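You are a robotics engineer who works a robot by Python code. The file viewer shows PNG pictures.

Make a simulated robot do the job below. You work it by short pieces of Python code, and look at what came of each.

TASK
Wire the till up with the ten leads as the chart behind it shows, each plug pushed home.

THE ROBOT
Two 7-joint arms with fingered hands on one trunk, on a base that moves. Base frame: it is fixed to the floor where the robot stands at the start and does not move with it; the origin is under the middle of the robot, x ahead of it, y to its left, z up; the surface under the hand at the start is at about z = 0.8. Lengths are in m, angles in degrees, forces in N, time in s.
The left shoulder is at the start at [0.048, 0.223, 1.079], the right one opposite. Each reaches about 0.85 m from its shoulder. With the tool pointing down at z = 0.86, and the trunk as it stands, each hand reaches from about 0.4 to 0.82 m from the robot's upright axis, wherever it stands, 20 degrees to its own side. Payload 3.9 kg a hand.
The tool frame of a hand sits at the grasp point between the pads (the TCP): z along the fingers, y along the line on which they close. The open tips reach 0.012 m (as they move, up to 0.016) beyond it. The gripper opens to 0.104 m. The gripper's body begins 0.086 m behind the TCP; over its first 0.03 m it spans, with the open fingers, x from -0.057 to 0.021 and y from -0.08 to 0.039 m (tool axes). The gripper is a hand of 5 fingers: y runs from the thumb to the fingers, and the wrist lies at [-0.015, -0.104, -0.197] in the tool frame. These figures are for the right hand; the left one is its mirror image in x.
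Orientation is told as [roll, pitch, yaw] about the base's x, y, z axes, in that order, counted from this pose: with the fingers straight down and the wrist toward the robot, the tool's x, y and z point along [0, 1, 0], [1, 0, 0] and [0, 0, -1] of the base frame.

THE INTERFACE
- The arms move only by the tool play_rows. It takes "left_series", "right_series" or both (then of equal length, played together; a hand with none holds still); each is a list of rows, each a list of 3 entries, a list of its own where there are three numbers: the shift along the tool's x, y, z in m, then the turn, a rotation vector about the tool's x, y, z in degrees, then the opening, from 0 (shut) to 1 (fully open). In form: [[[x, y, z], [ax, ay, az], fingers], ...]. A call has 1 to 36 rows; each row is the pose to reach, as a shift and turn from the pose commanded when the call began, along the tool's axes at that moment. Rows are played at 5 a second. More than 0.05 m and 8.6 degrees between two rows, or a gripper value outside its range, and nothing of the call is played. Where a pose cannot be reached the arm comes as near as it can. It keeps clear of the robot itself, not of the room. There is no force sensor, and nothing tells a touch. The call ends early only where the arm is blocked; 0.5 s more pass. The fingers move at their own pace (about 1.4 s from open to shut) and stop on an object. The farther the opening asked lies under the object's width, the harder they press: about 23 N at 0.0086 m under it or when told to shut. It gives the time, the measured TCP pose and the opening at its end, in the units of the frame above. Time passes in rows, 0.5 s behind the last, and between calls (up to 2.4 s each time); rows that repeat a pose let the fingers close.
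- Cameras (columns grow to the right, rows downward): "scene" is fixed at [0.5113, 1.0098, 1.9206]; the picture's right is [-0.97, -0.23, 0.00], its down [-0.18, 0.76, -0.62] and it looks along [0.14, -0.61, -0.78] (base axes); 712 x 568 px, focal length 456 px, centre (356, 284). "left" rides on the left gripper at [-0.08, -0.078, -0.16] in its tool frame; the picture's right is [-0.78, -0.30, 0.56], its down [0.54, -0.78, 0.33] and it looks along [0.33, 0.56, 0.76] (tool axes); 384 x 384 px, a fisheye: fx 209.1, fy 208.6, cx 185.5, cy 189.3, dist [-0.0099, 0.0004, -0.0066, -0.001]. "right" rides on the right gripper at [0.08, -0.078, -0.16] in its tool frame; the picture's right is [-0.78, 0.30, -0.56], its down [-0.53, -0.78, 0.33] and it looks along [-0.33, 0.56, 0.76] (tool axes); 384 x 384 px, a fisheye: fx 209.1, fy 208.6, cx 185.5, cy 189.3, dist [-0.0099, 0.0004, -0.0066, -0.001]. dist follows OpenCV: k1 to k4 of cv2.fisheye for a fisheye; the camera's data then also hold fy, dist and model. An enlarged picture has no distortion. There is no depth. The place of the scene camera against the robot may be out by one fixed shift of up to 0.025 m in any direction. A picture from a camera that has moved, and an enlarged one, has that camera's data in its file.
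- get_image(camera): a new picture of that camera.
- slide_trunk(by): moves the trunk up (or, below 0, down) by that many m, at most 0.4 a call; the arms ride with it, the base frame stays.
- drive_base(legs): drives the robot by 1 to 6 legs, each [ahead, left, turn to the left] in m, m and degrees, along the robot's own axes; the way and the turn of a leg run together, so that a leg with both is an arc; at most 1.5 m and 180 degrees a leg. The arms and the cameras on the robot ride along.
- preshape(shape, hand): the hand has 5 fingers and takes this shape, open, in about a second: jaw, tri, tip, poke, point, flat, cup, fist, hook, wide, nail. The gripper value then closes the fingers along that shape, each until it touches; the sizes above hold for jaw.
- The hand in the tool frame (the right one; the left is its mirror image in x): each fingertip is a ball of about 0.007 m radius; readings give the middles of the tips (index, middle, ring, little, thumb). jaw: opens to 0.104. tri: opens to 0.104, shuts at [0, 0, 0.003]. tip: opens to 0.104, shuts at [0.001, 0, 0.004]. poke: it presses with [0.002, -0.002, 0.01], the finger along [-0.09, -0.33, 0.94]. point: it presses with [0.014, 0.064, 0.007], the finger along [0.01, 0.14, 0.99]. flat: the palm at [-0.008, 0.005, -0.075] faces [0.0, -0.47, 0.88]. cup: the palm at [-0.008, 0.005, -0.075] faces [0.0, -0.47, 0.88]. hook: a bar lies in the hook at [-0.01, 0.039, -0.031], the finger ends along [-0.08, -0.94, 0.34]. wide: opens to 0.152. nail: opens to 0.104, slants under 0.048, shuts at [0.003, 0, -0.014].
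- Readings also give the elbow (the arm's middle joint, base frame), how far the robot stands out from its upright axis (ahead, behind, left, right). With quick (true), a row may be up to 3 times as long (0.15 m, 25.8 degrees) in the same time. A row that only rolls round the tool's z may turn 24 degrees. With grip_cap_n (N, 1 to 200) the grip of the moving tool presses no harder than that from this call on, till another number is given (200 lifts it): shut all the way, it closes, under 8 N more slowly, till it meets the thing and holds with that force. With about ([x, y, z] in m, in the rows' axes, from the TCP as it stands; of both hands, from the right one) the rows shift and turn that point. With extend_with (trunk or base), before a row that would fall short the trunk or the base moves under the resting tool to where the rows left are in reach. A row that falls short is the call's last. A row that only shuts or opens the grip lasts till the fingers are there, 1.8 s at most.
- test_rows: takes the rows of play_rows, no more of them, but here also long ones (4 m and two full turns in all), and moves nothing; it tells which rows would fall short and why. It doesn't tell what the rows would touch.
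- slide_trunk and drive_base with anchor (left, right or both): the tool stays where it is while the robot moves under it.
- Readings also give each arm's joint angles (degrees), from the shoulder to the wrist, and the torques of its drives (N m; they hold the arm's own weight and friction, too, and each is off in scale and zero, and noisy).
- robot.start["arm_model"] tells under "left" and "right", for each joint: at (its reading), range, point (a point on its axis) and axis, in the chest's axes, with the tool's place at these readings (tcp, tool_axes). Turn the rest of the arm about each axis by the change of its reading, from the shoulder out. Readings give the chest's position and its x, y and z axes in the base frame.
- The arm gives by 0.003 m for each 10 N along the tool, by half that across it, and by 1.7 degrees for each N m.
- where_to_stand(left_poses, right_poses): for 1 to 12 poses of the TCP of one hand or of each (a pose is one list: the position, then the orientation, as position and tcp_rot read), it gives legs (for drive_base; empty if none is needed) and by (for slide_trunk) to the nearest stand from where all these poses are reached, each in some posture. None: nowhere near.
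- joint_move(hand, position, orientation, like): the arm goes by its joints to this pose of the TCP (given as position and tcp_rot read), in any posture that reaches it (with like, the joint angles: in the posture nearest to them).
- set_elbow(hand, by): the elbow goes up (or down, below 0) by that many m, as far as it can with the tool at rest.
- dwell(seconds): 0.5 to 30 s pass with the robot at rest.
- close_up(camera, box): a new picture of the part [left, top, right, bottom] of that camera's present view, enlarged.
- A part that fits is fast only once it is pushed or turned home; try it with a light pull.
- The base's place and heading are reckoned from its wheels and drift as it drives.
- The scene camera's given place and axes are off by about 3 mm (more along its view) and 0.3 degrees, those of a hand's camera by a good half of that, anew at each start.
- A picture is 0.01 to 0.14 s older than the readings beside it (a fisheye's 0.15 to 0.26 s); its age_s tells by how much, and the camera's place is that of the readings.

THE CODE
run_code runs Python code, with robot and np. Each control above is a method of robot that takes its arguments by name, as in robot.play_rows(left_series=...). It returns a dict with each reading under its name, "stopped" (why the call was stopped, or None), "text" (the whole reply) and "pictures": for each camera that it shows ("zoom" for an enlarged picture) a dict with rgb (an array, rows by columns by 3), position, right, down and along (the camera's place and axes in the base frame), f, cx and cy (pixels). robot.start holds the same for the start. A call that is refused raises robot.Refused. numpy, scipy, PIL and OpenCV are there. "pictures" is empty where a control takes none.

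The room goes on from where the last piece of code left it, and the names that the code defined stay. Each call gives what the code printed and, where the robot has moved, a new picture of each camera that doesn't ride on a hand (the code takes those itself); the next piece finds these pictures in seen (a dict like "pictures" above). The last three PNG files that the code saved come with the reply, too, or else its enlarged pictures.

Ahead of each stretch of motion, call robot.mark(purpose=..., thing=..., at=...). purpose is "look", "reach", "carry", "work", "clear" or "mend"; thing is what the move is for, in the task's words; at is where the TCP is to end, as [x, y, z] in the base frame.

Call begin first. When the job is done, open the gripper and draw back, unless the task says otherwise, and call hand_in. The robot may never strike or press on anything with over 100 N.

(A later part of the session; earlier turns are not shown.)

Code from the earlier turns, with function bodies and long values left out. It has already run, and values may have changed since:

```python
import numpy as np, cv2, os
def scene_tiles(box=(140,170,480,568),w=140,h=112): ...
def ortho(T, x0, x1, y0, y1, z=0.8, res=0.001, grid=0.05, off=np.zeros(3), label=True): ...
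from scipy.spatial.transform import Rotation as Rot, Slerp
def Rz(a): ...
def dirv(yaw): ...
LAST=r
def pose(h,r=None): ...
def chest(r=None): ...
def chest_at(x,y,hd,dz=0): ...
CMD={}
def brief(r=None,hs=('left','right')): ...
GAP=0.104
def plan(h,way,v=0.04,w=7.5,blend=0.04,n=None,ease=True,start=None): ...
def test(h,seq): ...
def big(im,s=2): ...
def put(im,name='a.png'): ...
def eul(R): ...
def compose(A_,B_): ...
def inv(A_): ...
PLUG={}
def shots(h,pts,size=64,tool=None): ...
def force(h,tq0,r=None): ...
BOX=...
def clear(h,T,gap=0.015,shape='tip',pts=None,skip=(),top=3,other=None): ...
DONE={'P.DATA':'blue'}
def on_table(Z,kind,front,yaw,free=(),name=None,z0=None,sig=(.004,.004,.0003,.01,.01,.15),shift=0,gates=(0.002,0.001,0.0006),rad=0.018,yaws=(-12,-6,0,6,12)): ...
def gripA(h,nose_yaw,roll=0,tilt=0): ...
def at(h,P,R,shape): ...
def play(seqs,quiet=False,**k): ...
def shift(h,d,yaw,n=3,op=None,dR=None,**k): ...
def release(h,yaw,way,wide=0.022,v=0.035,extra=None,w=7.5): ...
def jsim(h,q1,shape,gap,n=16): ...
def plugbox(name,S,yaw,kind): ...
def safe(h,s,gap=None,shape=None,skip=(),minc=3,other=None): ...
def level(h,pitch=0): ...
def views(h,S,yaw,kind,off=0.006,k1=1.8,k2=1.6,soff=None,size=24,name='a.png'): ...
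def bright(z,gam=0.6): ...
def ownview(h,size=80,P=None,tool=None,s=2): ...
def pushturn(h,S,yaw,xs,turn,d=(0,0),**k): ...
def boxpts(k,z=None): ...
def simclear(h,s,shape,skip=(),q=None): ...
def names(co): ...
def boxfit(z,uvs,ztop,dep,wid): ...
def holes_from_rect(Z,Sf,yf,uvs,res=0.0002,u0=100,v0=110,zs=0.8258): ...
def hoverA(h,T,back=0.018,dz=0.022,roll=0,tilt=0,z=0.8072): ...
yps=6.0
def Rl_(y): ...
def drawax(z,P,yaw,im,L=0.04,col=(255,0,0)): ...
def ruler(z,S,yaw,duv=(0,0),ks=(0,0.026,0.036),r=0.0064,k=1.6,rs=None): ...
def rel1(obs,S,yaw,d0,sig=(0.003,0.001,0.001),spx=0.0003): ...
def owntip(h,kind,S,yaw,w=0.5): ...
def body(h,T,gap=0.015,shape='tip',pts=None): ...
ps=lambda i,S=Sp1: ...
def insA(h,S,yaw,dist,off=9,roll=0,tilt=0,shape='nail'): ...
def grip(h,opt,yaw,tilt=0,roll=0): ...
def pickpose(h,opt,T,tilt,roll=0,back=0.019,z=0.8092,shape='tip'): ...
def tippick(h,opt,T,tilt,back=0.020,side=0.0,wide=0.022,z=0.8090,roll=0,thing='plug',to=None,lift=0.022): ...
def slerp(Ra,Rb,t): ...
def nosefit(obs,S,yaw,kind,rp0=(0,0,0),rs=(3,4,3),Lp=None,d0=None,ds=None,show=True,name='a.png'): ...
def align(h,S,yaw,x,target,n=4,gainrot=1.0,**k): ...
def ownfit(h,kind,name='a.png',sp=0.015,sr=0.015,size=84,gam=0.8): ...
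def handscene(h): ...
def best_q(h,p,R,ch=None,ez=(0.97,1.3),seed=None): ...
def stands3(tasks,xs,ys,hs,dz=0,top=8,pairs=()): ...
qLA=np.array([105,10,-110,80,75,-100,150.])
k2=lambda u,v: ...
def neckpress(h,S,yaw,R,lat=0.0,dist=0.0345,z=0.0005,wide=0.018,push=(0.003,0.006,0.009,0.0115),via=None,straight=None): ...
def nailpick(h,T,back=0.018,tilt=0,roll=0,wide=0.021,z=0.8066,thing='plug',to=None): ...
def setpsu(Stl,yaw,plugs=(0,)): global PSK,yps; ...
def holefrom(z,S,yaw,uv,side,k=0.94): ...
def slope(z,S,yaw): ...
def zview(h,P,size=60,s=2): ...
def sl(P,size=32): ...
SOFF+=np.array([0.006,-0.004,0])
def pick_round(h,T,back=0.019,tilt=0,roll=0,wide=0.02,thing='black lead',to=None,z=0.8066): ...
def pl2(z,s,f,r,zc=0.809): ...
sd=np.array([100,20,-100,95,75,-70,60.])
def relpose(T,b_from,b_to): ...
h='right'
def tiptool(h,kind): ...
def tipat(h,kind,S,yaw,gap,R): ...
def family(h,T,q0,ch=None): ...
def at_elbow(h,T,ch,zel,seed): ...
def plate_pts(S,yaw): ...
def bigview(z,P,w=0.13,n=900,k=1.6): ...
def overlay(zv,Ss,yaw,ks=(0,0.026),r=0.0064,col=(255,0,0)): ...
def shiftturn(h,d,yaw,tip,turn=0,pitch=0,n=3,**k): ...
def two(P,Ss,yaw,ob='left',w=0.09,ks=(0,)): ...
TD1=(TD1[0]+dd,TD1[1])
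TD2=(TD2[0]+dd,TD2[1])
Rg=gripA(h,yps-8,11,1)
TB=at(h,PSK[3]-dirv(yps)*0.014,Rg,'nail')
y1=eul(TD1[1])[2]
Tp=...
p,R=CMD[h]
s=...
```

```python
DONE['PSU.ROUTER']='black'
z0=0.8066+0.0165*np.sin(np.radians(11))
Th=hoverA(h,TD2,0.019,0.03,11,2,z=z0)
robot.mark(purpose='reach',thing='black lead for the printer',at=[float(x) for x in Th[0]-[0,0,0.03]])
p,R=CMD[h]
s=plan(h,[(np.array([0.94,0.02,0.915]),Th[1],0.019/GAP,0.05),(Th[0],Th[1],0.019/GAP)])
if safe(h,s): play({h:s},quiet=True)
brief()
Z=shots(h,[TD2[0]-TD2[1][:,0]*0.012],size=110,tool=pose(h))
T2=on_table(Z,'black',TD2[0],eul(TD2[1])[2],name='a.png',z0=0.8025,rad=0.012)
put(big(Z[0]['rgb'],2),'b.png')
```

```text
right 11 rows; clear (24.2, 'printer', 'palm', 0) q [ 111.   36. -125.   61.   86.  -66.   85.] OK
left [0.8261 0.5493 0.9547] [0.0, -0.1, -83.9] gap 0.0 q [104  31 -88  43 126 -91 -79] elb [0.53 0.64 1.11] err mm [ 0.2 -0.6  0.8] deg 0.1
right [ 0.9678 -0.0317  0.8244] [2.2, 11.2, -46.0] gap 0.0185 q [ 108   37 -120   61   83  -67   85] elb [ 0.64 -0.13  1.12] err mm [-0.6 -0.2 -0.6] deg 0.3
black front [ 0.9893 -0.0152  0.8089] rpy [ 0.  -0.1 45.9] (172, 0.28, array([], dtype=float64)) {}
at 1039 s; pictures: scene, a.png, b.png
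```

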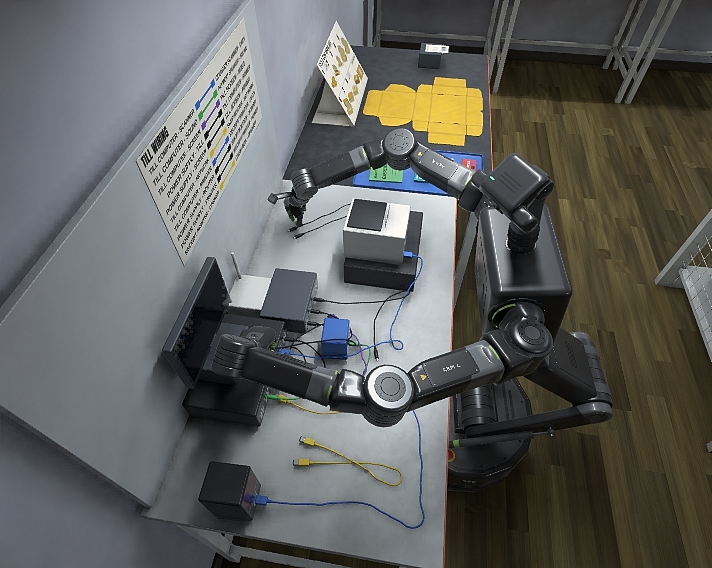

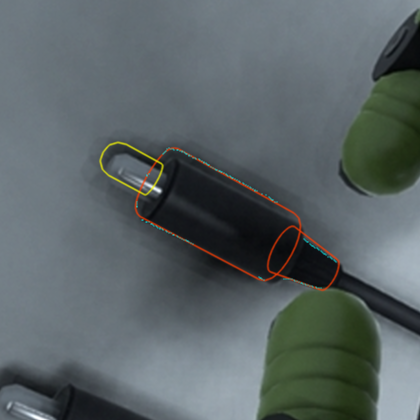

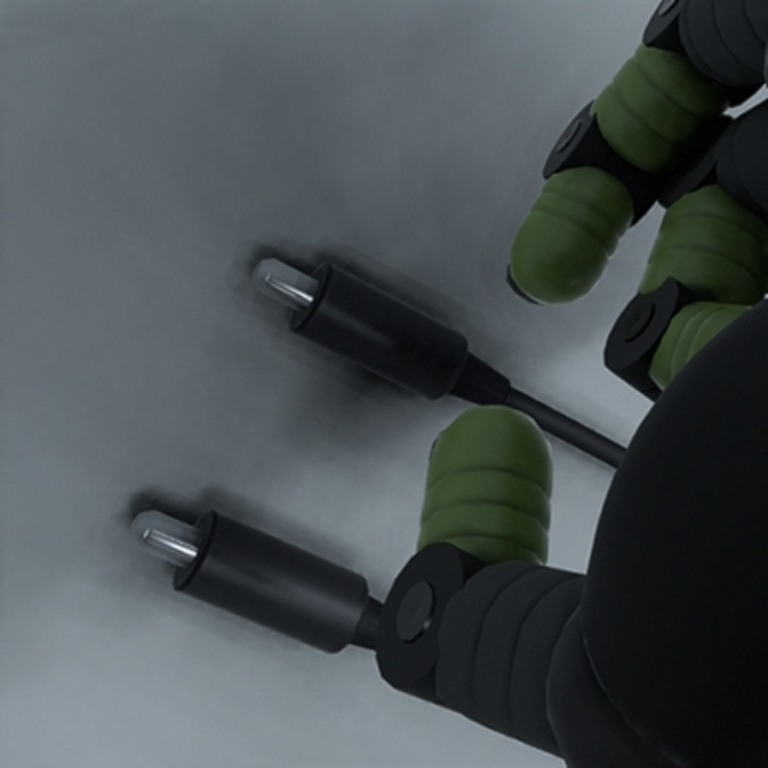

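```python
Ta=pl2(Z[0],2,(311,297),(452,367)); Tb_=pl2(Z[0],2,(195,551),(352,614)); print('twin',(Tb_[0]-Ta[0])@Ta[1][:,1])
T3=((Ta[0]*2+T2[0])/3,Rz(45.5))
ok=pick_round(h,T3,0.019,2,roll=11,wide=0.0185,thing='black lead for the printer, power-unit end',to=PSK[3]-dirv(yps)*0.03,z=z0-0.0006)
brief()
if ok: To=ownfit(h,'black')
```

```text
[ 0.9872 -0.0159  0.809 ] 47.9
[0.9579 0.0112 0.809 ] 48.2
twin 0.03994299456284316
down: force [-0.2  1.  -2.8] tips z [0.8074 0.8158] lag [ 0.8 -0.5  2.8]
gap 0.0061 0.0062 [0.005, 0.0104, -0.013] [0.0035, -0.0124, -0.0151]
left [0.8261 0.5496 0.9546] [0.0, 0.0, -83.8] gap 0.0 q [105  31 -88  43 126 -91 -78] elb [0.53 0.65 1.11] err mm [ 0.2 -0.3  0.7] deg 0.2
right [ 0.9722 -0.0287  0.8168] [2.2, 11.1, -44.5] gap 0.0062 q [ 108   36 -121   60   84  -65   83] elb [ 0.64 -0.12  1.11] err mm [0.2 0.9 0.4] deg 0.2
black front [ 0.9856 -0.0145  0.8269] rpy [ 0.2  0.2 48.4] (275, 0.23) pinch in plug frame [-16.7  -1.8   3.6]
at 1044 s; pictures: scene, a.png
```

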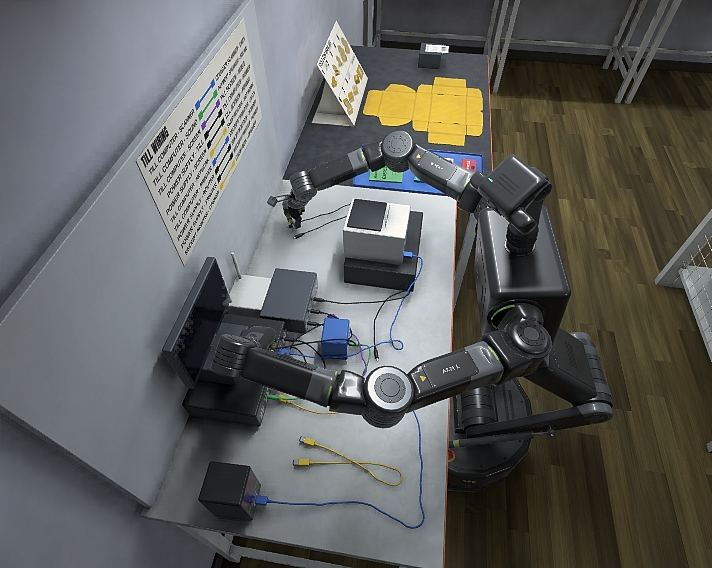

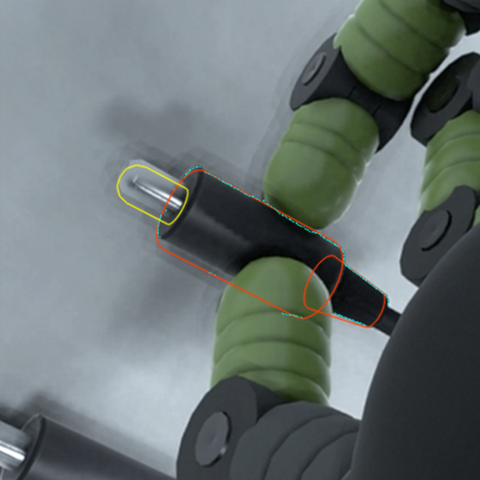

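```python
Rg=gripA(h,yps-6,11,2); Tg=tipat(h,'black',PSK[3],yps,0.012,Rg)
p,R=CMD[h]
s=plan(h,[(p+[-0.015,0.015,0.09],R,0,0.05),(np.array([0.84,0.16,0.925]),slerp(R,Rg,0.7),0,0.04),(np.array([0.775,0.215,0.90]),Rg,0,0.02),(Tg[0]+[-0.008,0.002,0.045],Rg,0)],v=0.035)
print(simclear(h,s,'nail'),min(clear(h,x[:2],0.006,'nail',top=1)[0] for x in s[2:]),test(h,s)[:40])
```

```text
((13.2, 'cash', 'ring', 13, np.float64(0.1)), array([ 117.,   13., -116.,   86.,  103.,  -95.,  168.]), array([0.66 , 0.006, 1.168]), np.float64(0.1)) (13.2, 'cash', 'ring') every row is in reach
right fingertips a
at 1044 s; pictures: scene
```

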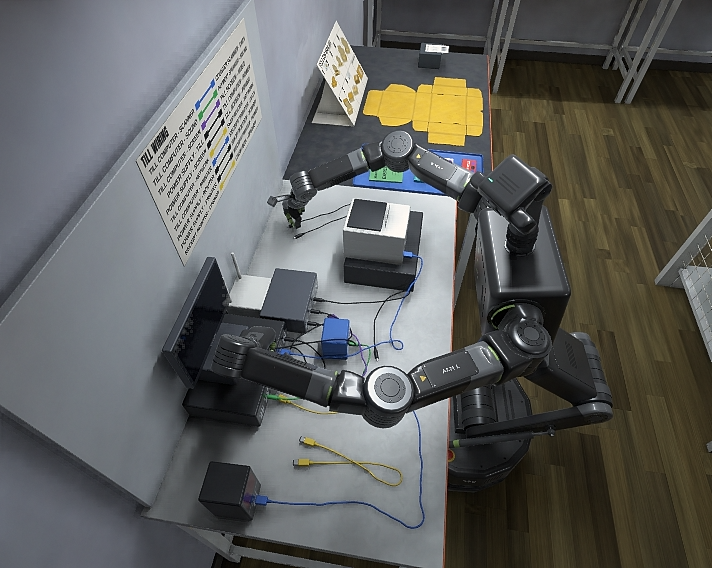

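```python
for roll in (8,9.5,11):
  for gp in (0.012,0.008):
    R_=gripA(h,yps-6,roll,2); T_=tipat(h,'black',PSK[3],yps,gp,R_)
    print(roll,gp,[clear(h,(T_[0]+[0,0,dz],R_),0.006,'nail',top=2) for dz in (0,0.02)])
play({h:s},quiet=True); brief()
z=sl([0.82,0.05,0.83],170); put(big(bright(z)['rgb'],1.3),'b.png')
To=ownfit(h,'black')
```

```text
8 0.012 [[(7.3, 'pl_ps2', 'thumb'), (7.6, 'cash', 'ring')], [(10.6, 'cash', 'ring'), (24.5, 'pl_ps2', 'thumb')]]
8 0.008 [[(7.2, 'pl_ps2', 'thumb'), (9.5, 'cash', 'palm')], [(12.8, 'cash', 'ring'), (23.8, 'psu', 'thumb')]]
9.5 0.012 [[(5.8, 'cash', 'ring'), (8.1, 'pl_ps2', 'thumb')], [(9.7, 'cash', 'ring'), (25.0, 'pl_ps2', 'thumb')]]
9.5 0.008 [[(7.5, 'cash', 'palm'), (7.9, 'pl_ps2', 'thumb')], [(12.0, 'cash', 'ring'), (23.9, 'psu', 'thumb')]]
11 0.012 [[(4.0, 'cash', 'ring'), (8.8, 'pl_ps2', 'thumb')], [(8.8, 'cash', 'ring'), (25.5, 'pl_ps2', 'thumb')]]
11 0.008 [[(5.5, 'cash', 'palm'), (8.7, 'pl_ps2', 'thumb')], [(11.2, 'cash', 'ring'), (23.9, 'psu', 'thumb')]]
left [0.8247 0.5516 0.9545] [0.0, -0.1, -83.8] gap 0.0 q [105  31 -88  44 126 -92 -78] elb [0.52 0.65 1.11] err mm [-1.2  1.7  0.6] deg 0.2
right [0.771  0.2146 0.8603] [1.9, 11.2, -90.3] gap 0.0061 q [ 118   13 -117   87  104  -95  168] elb [0.65 0.   1.17] err mm [-0.2 -0.  -0.6] deg 0.2
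black front [0.7903 0.2153 0.8694] rpy [0.2 0.2 4.9] (229, 0.21) pinch in plug frame [-15.5  -1.1   5.6]
at 1048 s; pictures: scene, b.png, a.png
```

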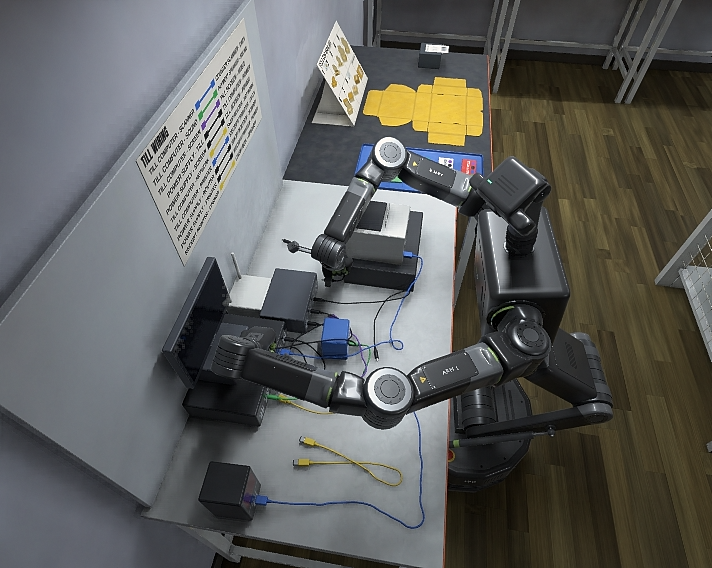

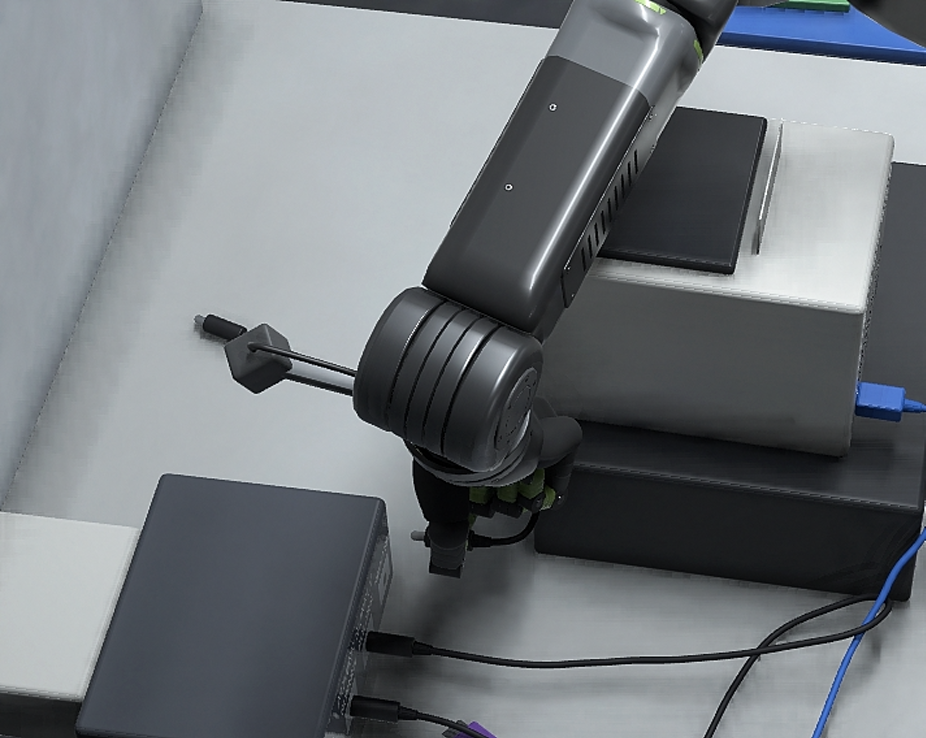

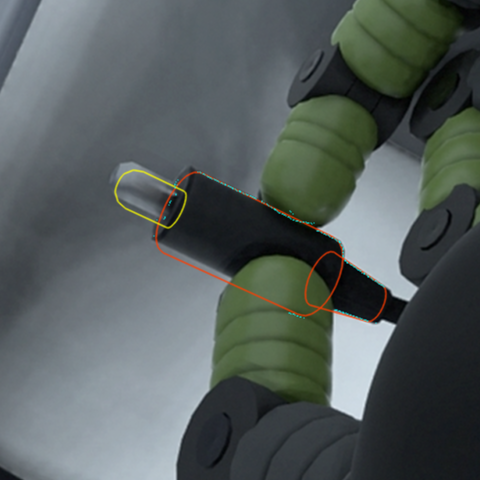

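```python
def from_pinch(h,yaw,back=0.018,dz=-0.001,pitch=0):
    ft=np.array(LAST[h+'_fingertips']); pin=CMD[h][0]+CMD[h][1]@((ft[0]+ft[4])/2)
    R=Rot.from_euler('xyz',[0,pitch,yaw],degrees=True).as_matrix()
    PLUG[h]=compose(inv(CMD[h]),(pin+R[:,0]*back+[0,0,dz],R))
from_pinch(h,4.9,0.0185)
Rg=gripA(h,yps-6.5,9,2); Tg=tipat(h,'black',PSK[3],yps,0.010,Rg); print(Tg[0],clear(h,Tg,0.006,'nail'))
s=plan(h,[(Tg[0]+[-0.002,0,0.01],Rg,0,0.004),(Tg[0],Rg,0)],n=5)
play({h:s},quiet=True,grip_cap_n=200); brief()
def three(h,i0,i1,Ss,yaw,ob,off=0.018,w=0.09):
    P=(Ss[i0]+Ss[i1])/2-dirv(yaw)*off; S2_=[Ss[i0],Ss[i1]]
    zo=bigview(shots(h,[P],size=110,tool=pose(h))[0],P,w=w,k=2.6); put(overlay(zo,S2_,yaw),'a.png')
    zs_=bigview(sl(P,36),P,w=w,k=2.0); put(overlay(zs_,S2_,yaw),'b.png')
    zl=bigview(shots(ob,[P],size=48,tool=pose(ob))[0],P,w=w,k=2.4); put(overlay(zl,S2_,yaw),'c.png'); return zo,zs_,zl
z3=three(h,2,3,PSK,yps,'left')
```

```text
[0.7794 0.2132 0.8133] [(5.3, 'pl_ps2', 'thumb'), (6.8, 'cash', 'ring'), (18.4, 'table', 'index')]
left [0.8247 0.5515 0.9546] [0.0, -0.2, -83.8] gap 0.0 q [105  31 -88  44 126 -92 -78] elb [0.52 0.65 1.11] err mm [-1.2  1.6  0.7] deg 0.1
right [0.7796 0.2132 0.8135] [2.0, 9.1, -90.7] gap 0.0039 q [ 112   11 -119   84  100  -93  168] elb [0.66 0.02 1.14] err mm [ 0.2 -0.   0.2] deg 0.2
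at 1049 s; pictures: scene, a.png, b.png, c.png
```

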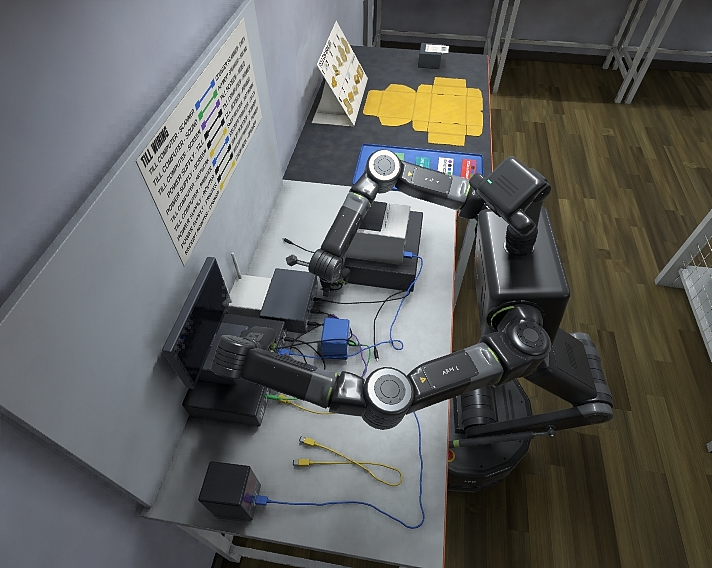

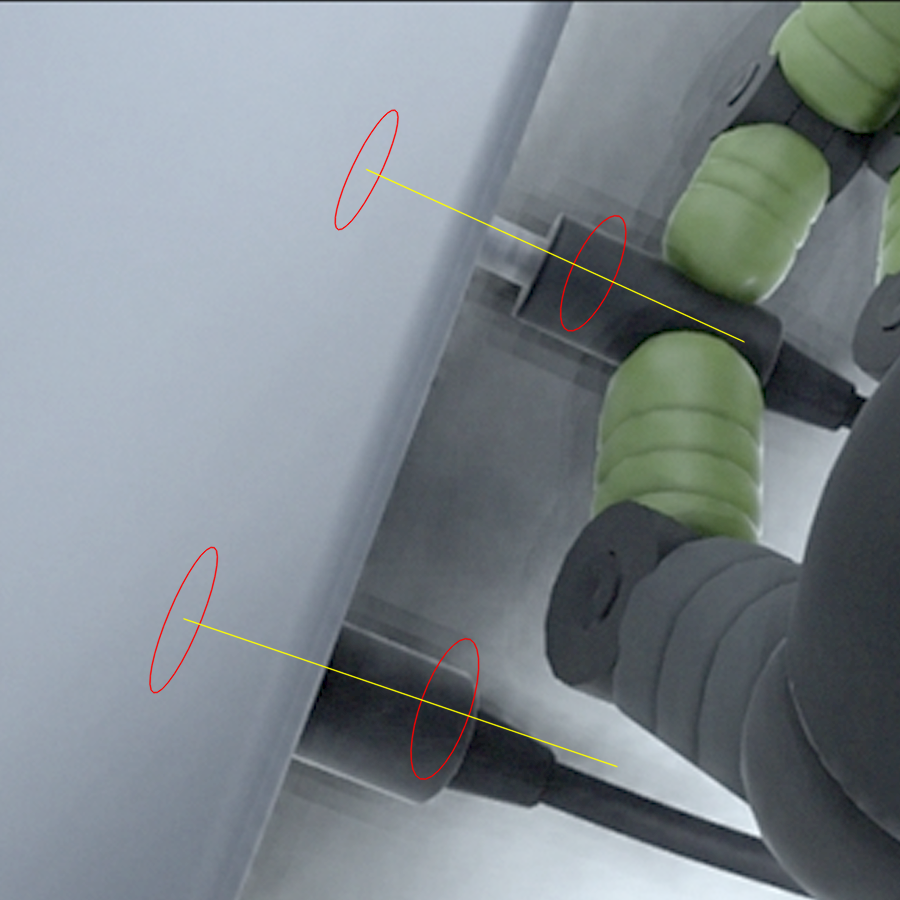

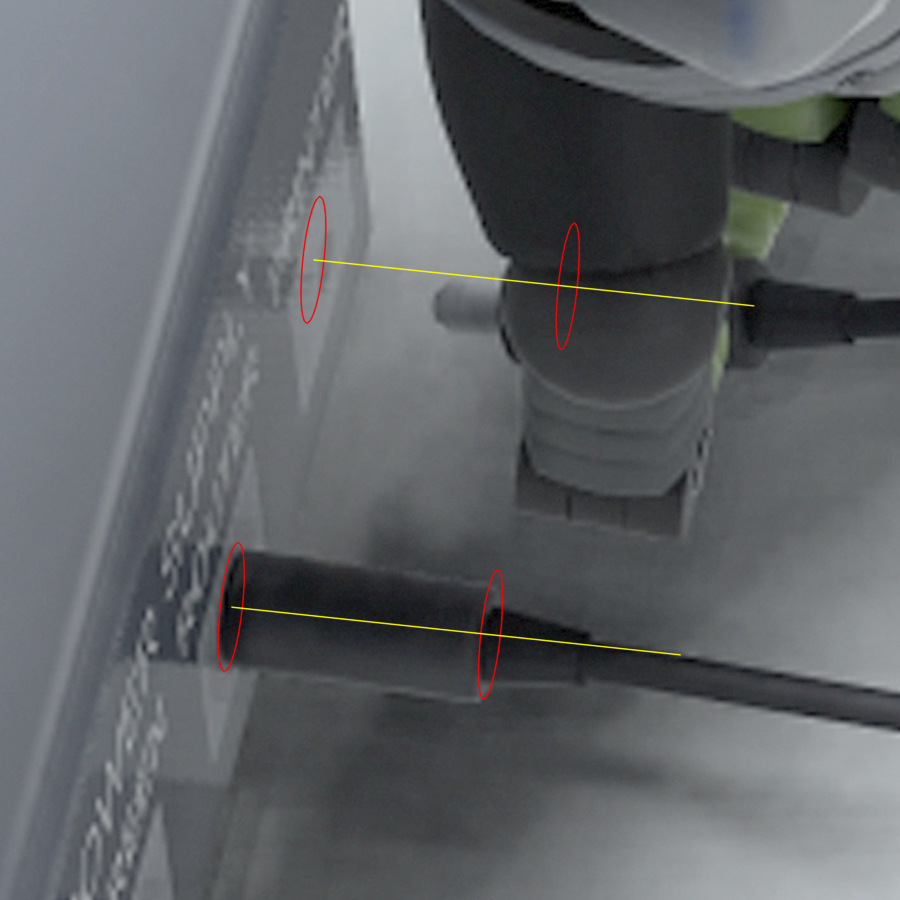

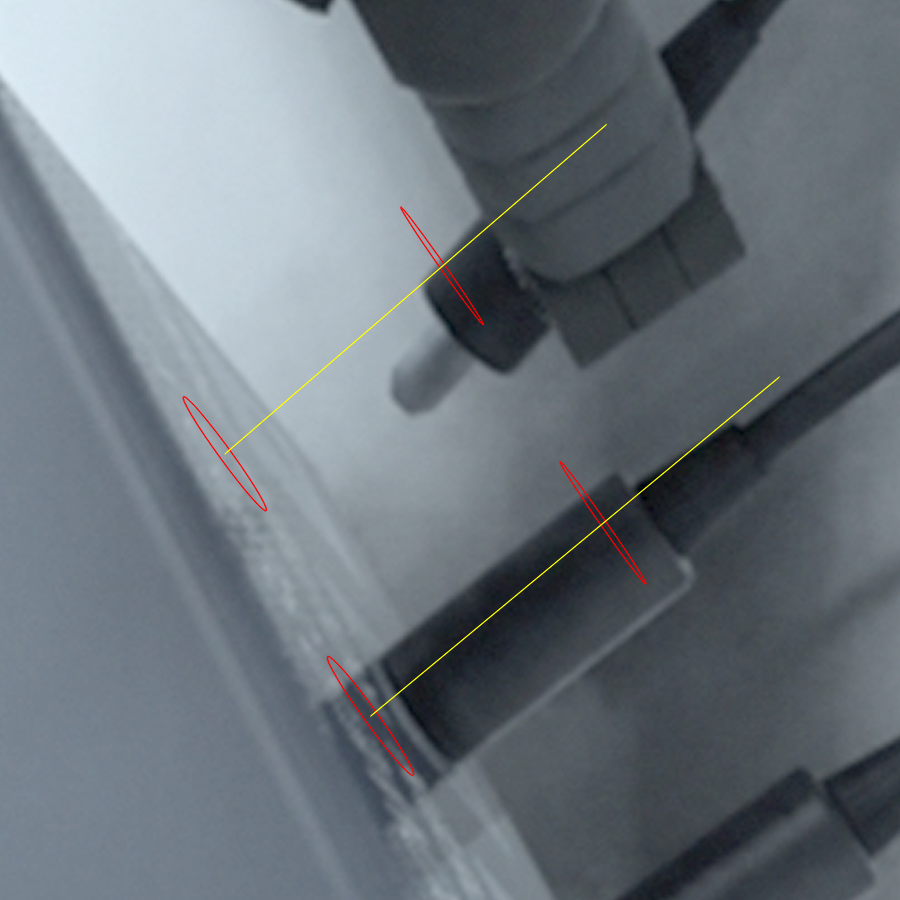

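```python
d=rel1([(z3[1],(315,258),(435,304)),(z3[2],(272,445),(398,403))],PSK[3],yps,[-0.010,-0.002,-0.008],sig=(0.005,0.0006,0.002))
robot.mark(purpose='work',thing='black plug into PSU PRINTER',at=[float(x) for x in CMD[h][0]+dirv(yps)*0.021])
shift(h,[-d[0]-0.003,-d[1],-d[2]],yps,n=4,quiet=True); brief()
z3=three(h,2,3,PSK,yps,'left',off=0.014)
```

```text
tip-hole (in,left,up) mm [-11.4  -1.6  -7.1] prior [-10.  -2.  -8.] res [-0.4 -1.2  0.9  0.4 -0.3  0.6  0.4]
left [0.8247 0.5515 0.9546] [0.0, -0.2, -83.8] gap 0.0 q [105  31 -88  44 126 -92 -78] elb [0.52 0.65 1.11] err mm [-1.2  1.6  0.7] deg 0.1
right [0.7882 0.2165 0.8205] [2.0, 9.1, -90.7] gap 0.0039 q [ 112   10 -119   81  100  -94  166] elb [0.66 0.03 1.14] err mm [0.6 0.8 0.1] deg 0.2
at 1051 s; pictures: scene, a.png, b.png, c.png
```

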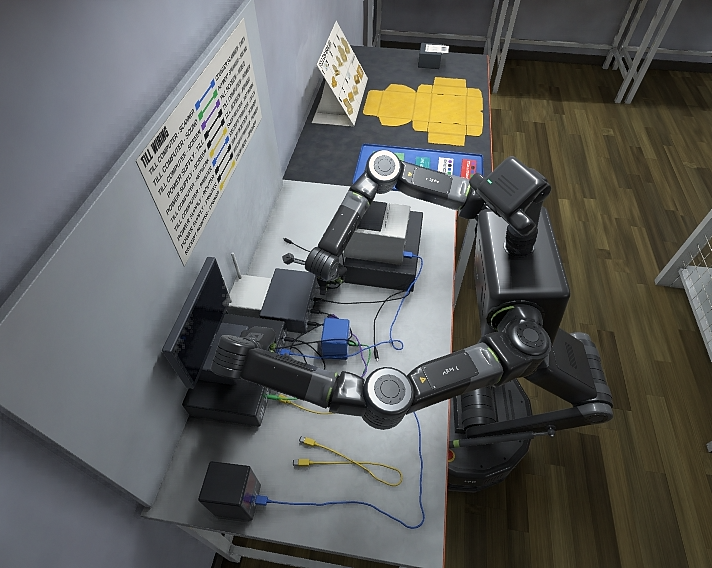

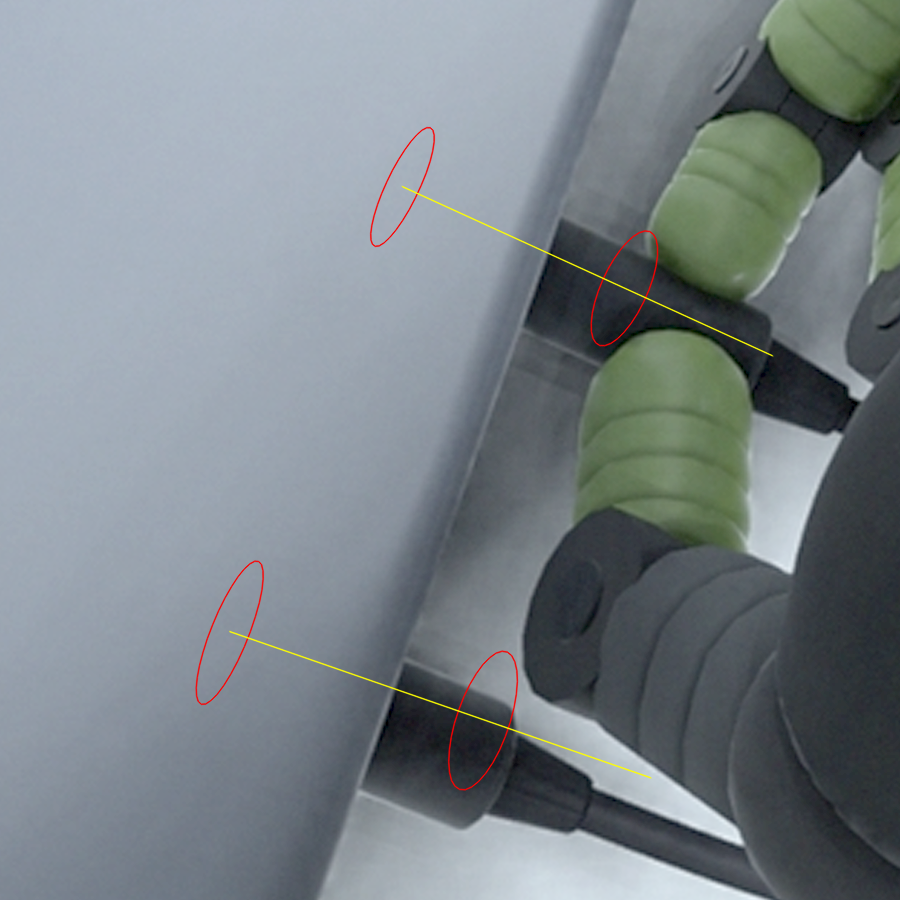

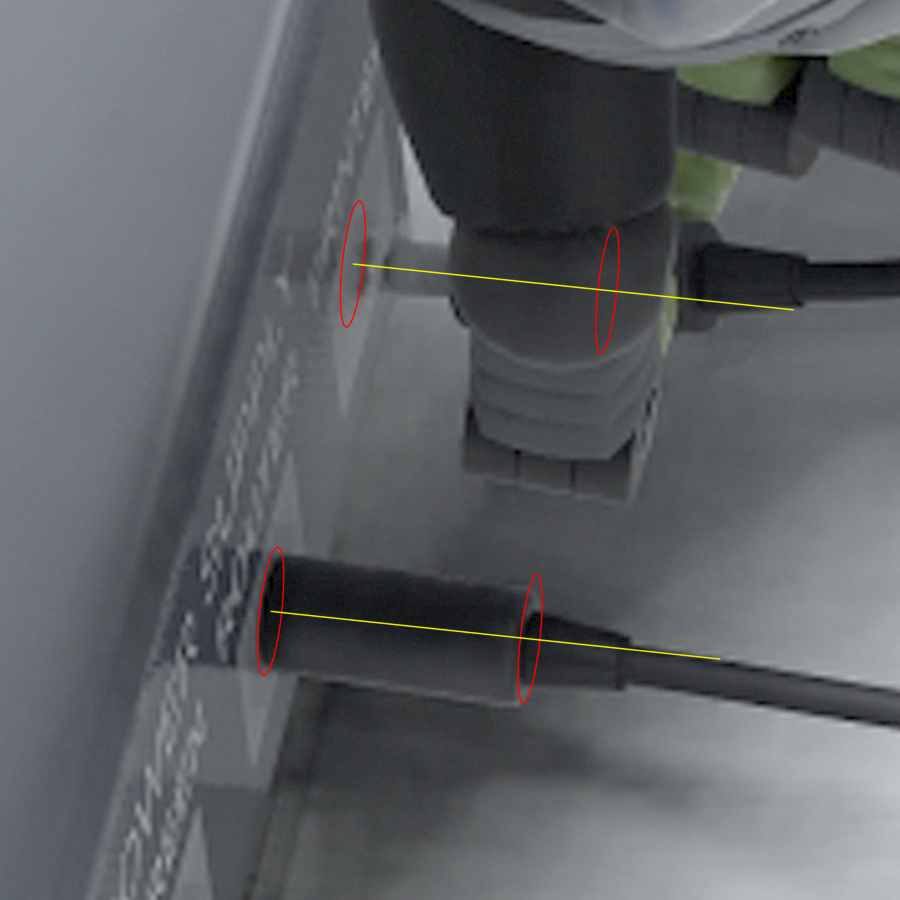

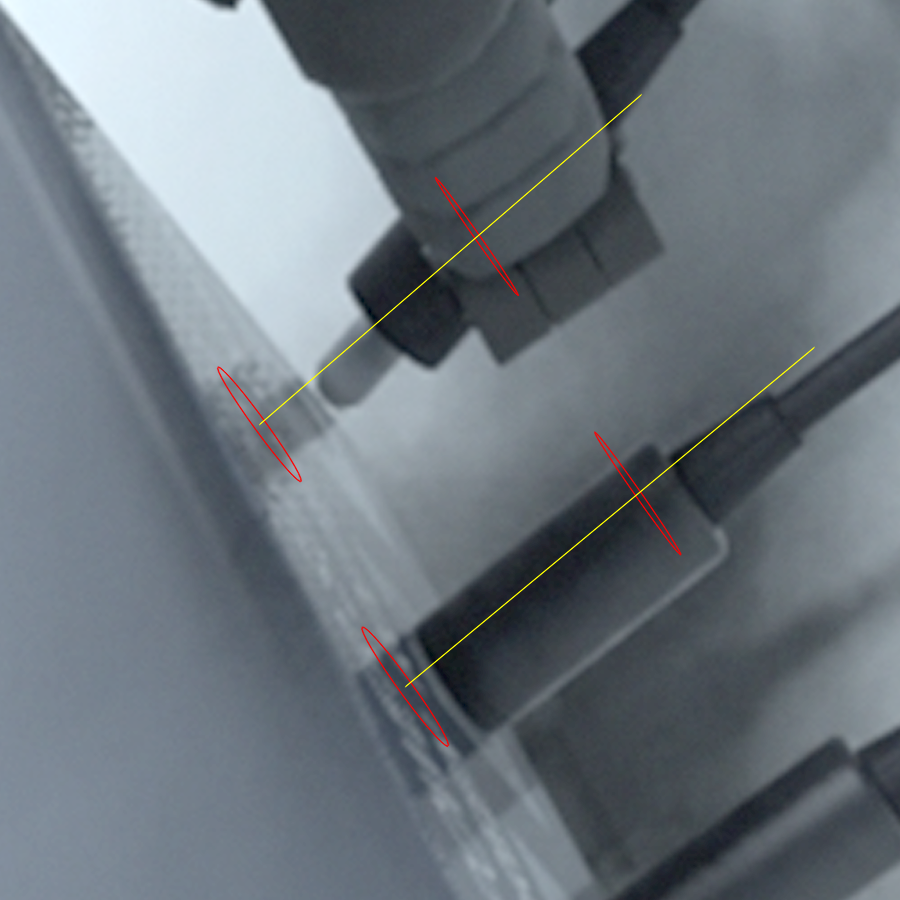

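```python
tq0=np.array(LAST[h+'_joint torques']); p,R=CMD[h]; Q=Rz(yps)
play({h:[(p+Q@np.array(x),R,0) for x in ([0.003,0,-0.0002],[0.006,0,-0.0007],[0.008,0,-0.0017],[0.0095,0,-0.003])]},quiet=True)
print(np.round(Q.T@force(h,tq0),1)); brief()
zz=two((PSK[2]+PSK[3])/2-dirv(yps)*0.015,[],yps)
```

```text
[ 7.1  1.1 -2.2]
left [0.8236 0.5502 0.9545] [0.0, -0.2, -83.9] gap 0.0 q [105  31 -88  43 126 -91 -78] elb [0.53 0.65 1.11] err mm [-2.3  0.3  0.6] deg 0.1
right [0.794  0.2158 0.8187] [2.0, 9.0, -90.7] gap 0.0038 q [ 112   10 -120   79  101  -93  165] elb [0.67 0.02 1.14] err mm [-3.1 -0.8  1.3] deg 0.2
at 1052 s; pictures: scene, a.png
```

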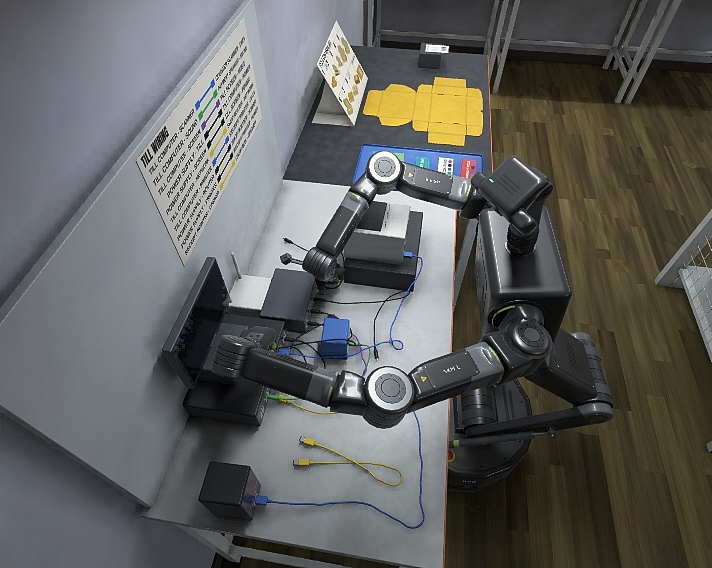

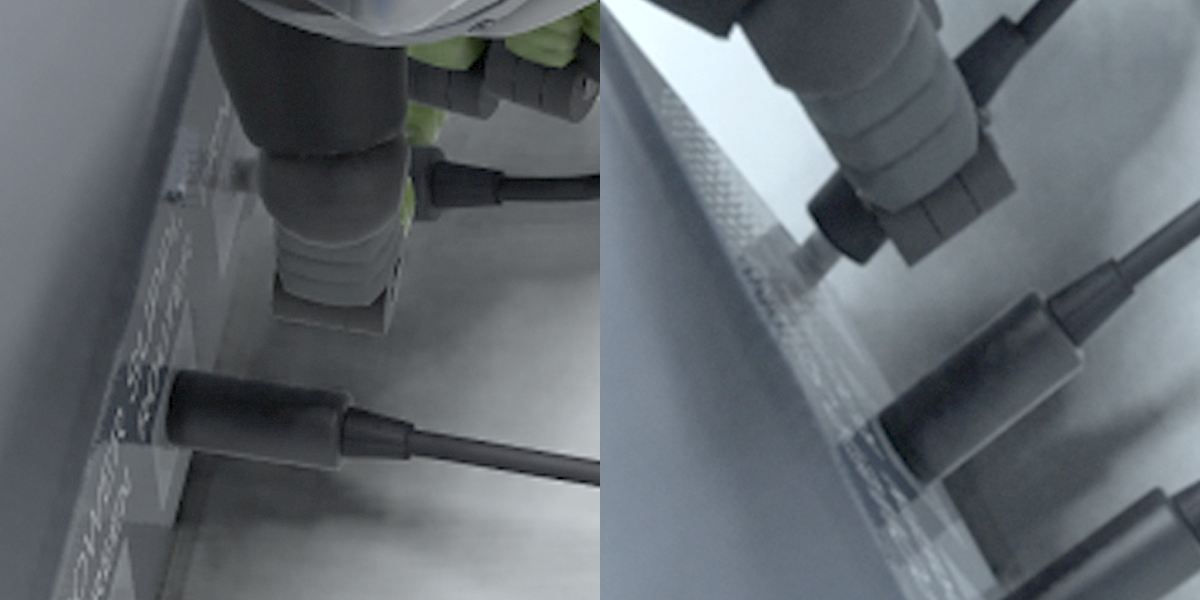

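```python
p,R=CMD[h]
play({h:[(p+Q@np.array(x),R,0) for x in ([0.0005,0,-0.002],[0.001,0,-0.004],[0.002,0,-0.0055])]},quiet=True)
print(np.round(Q.T@force(h,tq0),1)); brief()
zz=two((PSK[2]+PSK[3])/2-dirv(yps)*0.015,[],yps)
```

```text
[ 7.7  2.4 -3.8]
left [0.8236 0.5501 0.9544] [0.1, -0.2, -83.8] gap 0.0 q [105  31 -88  43 126 -92 -78] elb [0.53 0.64 1.11] err mm [-2.3  0.2  0.5] deg 0.2
right [0.7963 0.216  0.8132] [2.1, 9.1, -90.9] gap 0.0038 q [ 111    9 -120   78  100  -93  164] elb [0.66 0.03 1.14] err mm [-2.8 -0.8  1.3] deg 0.2
at 1054 s; pictures: scene, a.png
```

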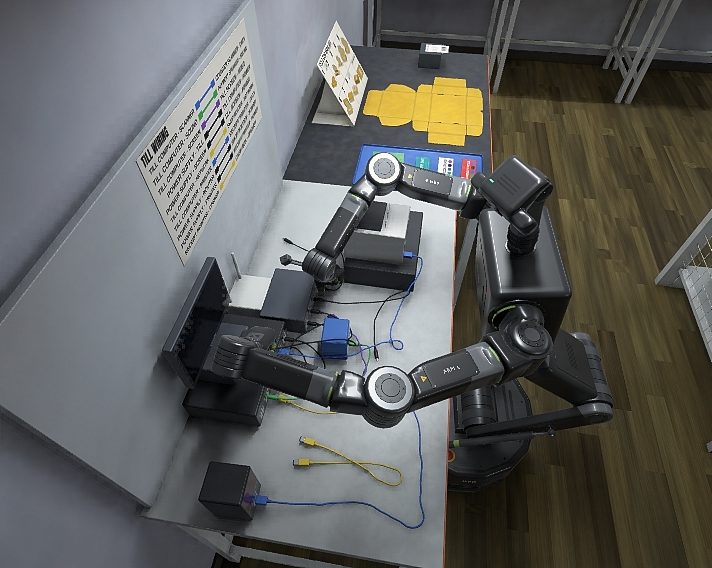

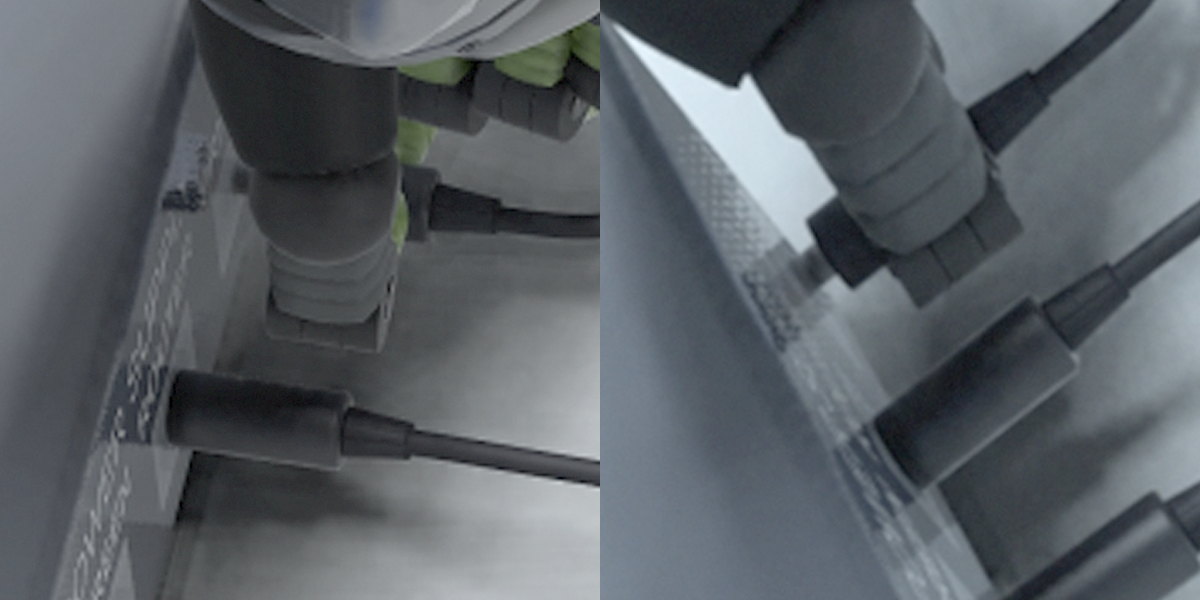

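```python
pushturn(h,PSK[3],yps,[0.002,0.004,0.006,0.008,0.0095],-2,d=(0,0.0005)); print(np.round(Q.T@force(h,tq0),1)); brief()
zz=two((PSK[2]+PSK[3])/2-dirv(yps)*0.015,[],yps)
```

```text
force [9.9 1.7 1.9] moved mm [ 5.5  0.2 -0.3] lag mm [-6.9 -1.2  0.5] tips [0.0037, 0.01, -0.013] [0.0003, -0.0104, -0.0141]
[17.7  3.9 -1.8]
left [0.8251 0.5485 0.9548] [0.1, -0.2, -83.8] gap 0.0 q [105  31 -88  42 126 -92 -78] elb [0.53 0.64 1.11] err mm [-0.8 -1.4  0.9] deg 0.2
right [0.8018 0.2167 0.8129] [1.9, 8.8, -92.5] gap 0.0038 q [ 110    8 -120   75  101  -94  164] elb [0.66 0.04 1.14] err mm [-6.8 -1.9  0.5] deg 0.4
at 1055 s; pictures: scene, a.png
```

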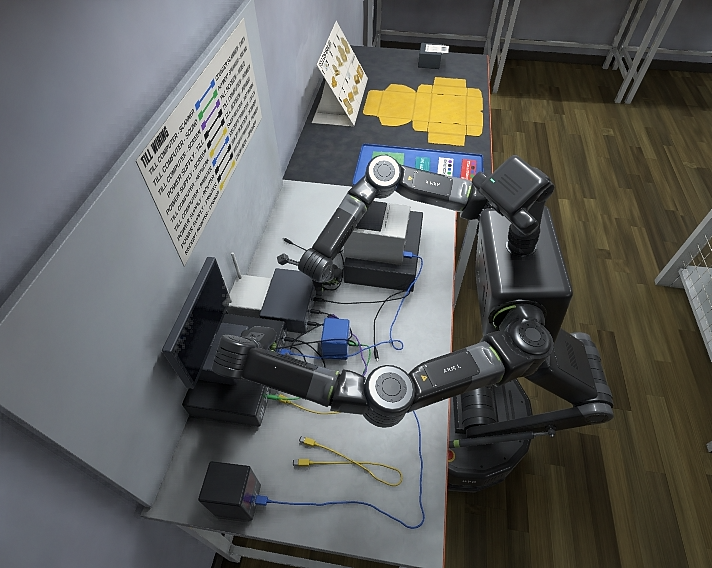

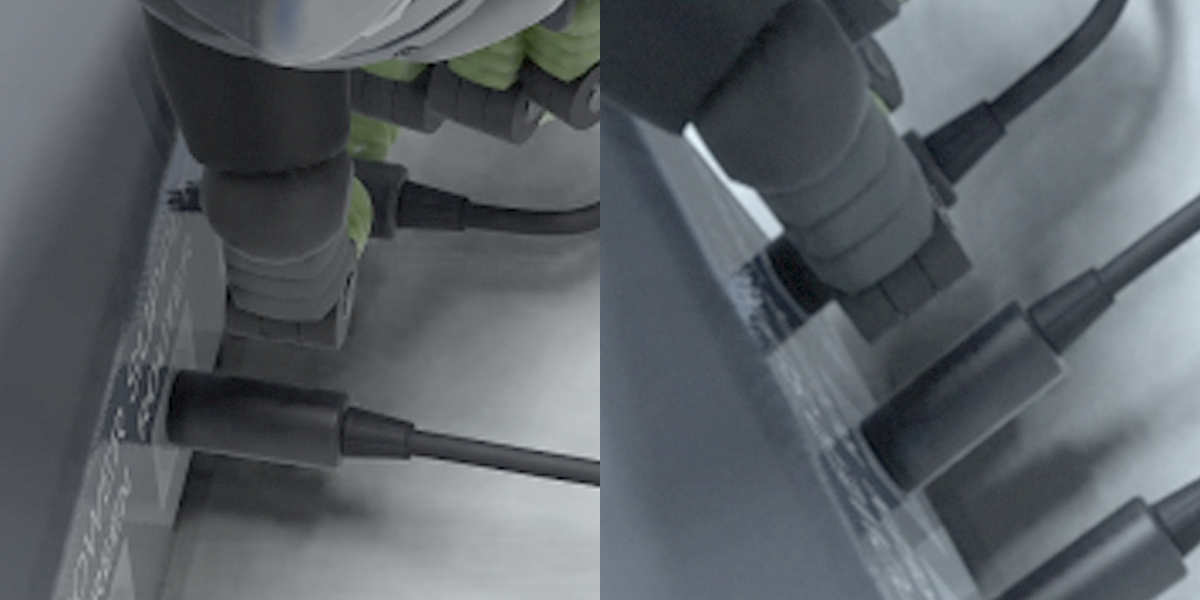

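```python
robot.mark(purpose='clear',thing='black plug in PSU PRINTER',at=[0.80,0.22,0.93])
plugbox('ps3',PSK[3],yps,'black')
p,R=CMD[h]
s=release(h,yps,[(np.array([0.792,0.222,0.885]),Rz(6)@R,0.015/GAP,0.02),(np.array([0.80,0.23,0.93]),Rz(14)@R,0.015/GAP)],wide=0.013)
print(min(clear(h,x[:2],x[2]*GAP,'nail',top=1,skip=('pl_ps3',))[0] for x in s[2:]),test(h,s)[:40])
play({h:s},quiet=True); brief()
zz=two((PSK[2]+PSK[3])/2-dirv(yps)*0.015,[],yps)
T1=scene_tiles(box=(200,170,470,440))
put(ortho(T1,0.42,1.1,-0.28,0.62,z=0.81,res=0.0008,off=SOFF),'b.png')
```

```text
(9.4, 'psu', 'thumb') every row is in reach
right fingertips a
left [0.8251 0.5492 0.9555] [0.0, -0.2, -83.9] gap 0.0 q [104  31 -88  43 126 -91 -79] elb [0.53 0.65 1.11] err mm [-0.8 -0.7  1.6] deg 0.1
right [0.8015 0.2297 0.9301] [1.8, 9.0, -78.9] gap 0.0145 q [ 121   10 -114   79  102 -101  150] elb [0.65 0.02 1.2 ] err mm [ 1.5 -0.3  0.1] deg 0.2
at 1057 s; pictures: scene, a.png, b.png
```

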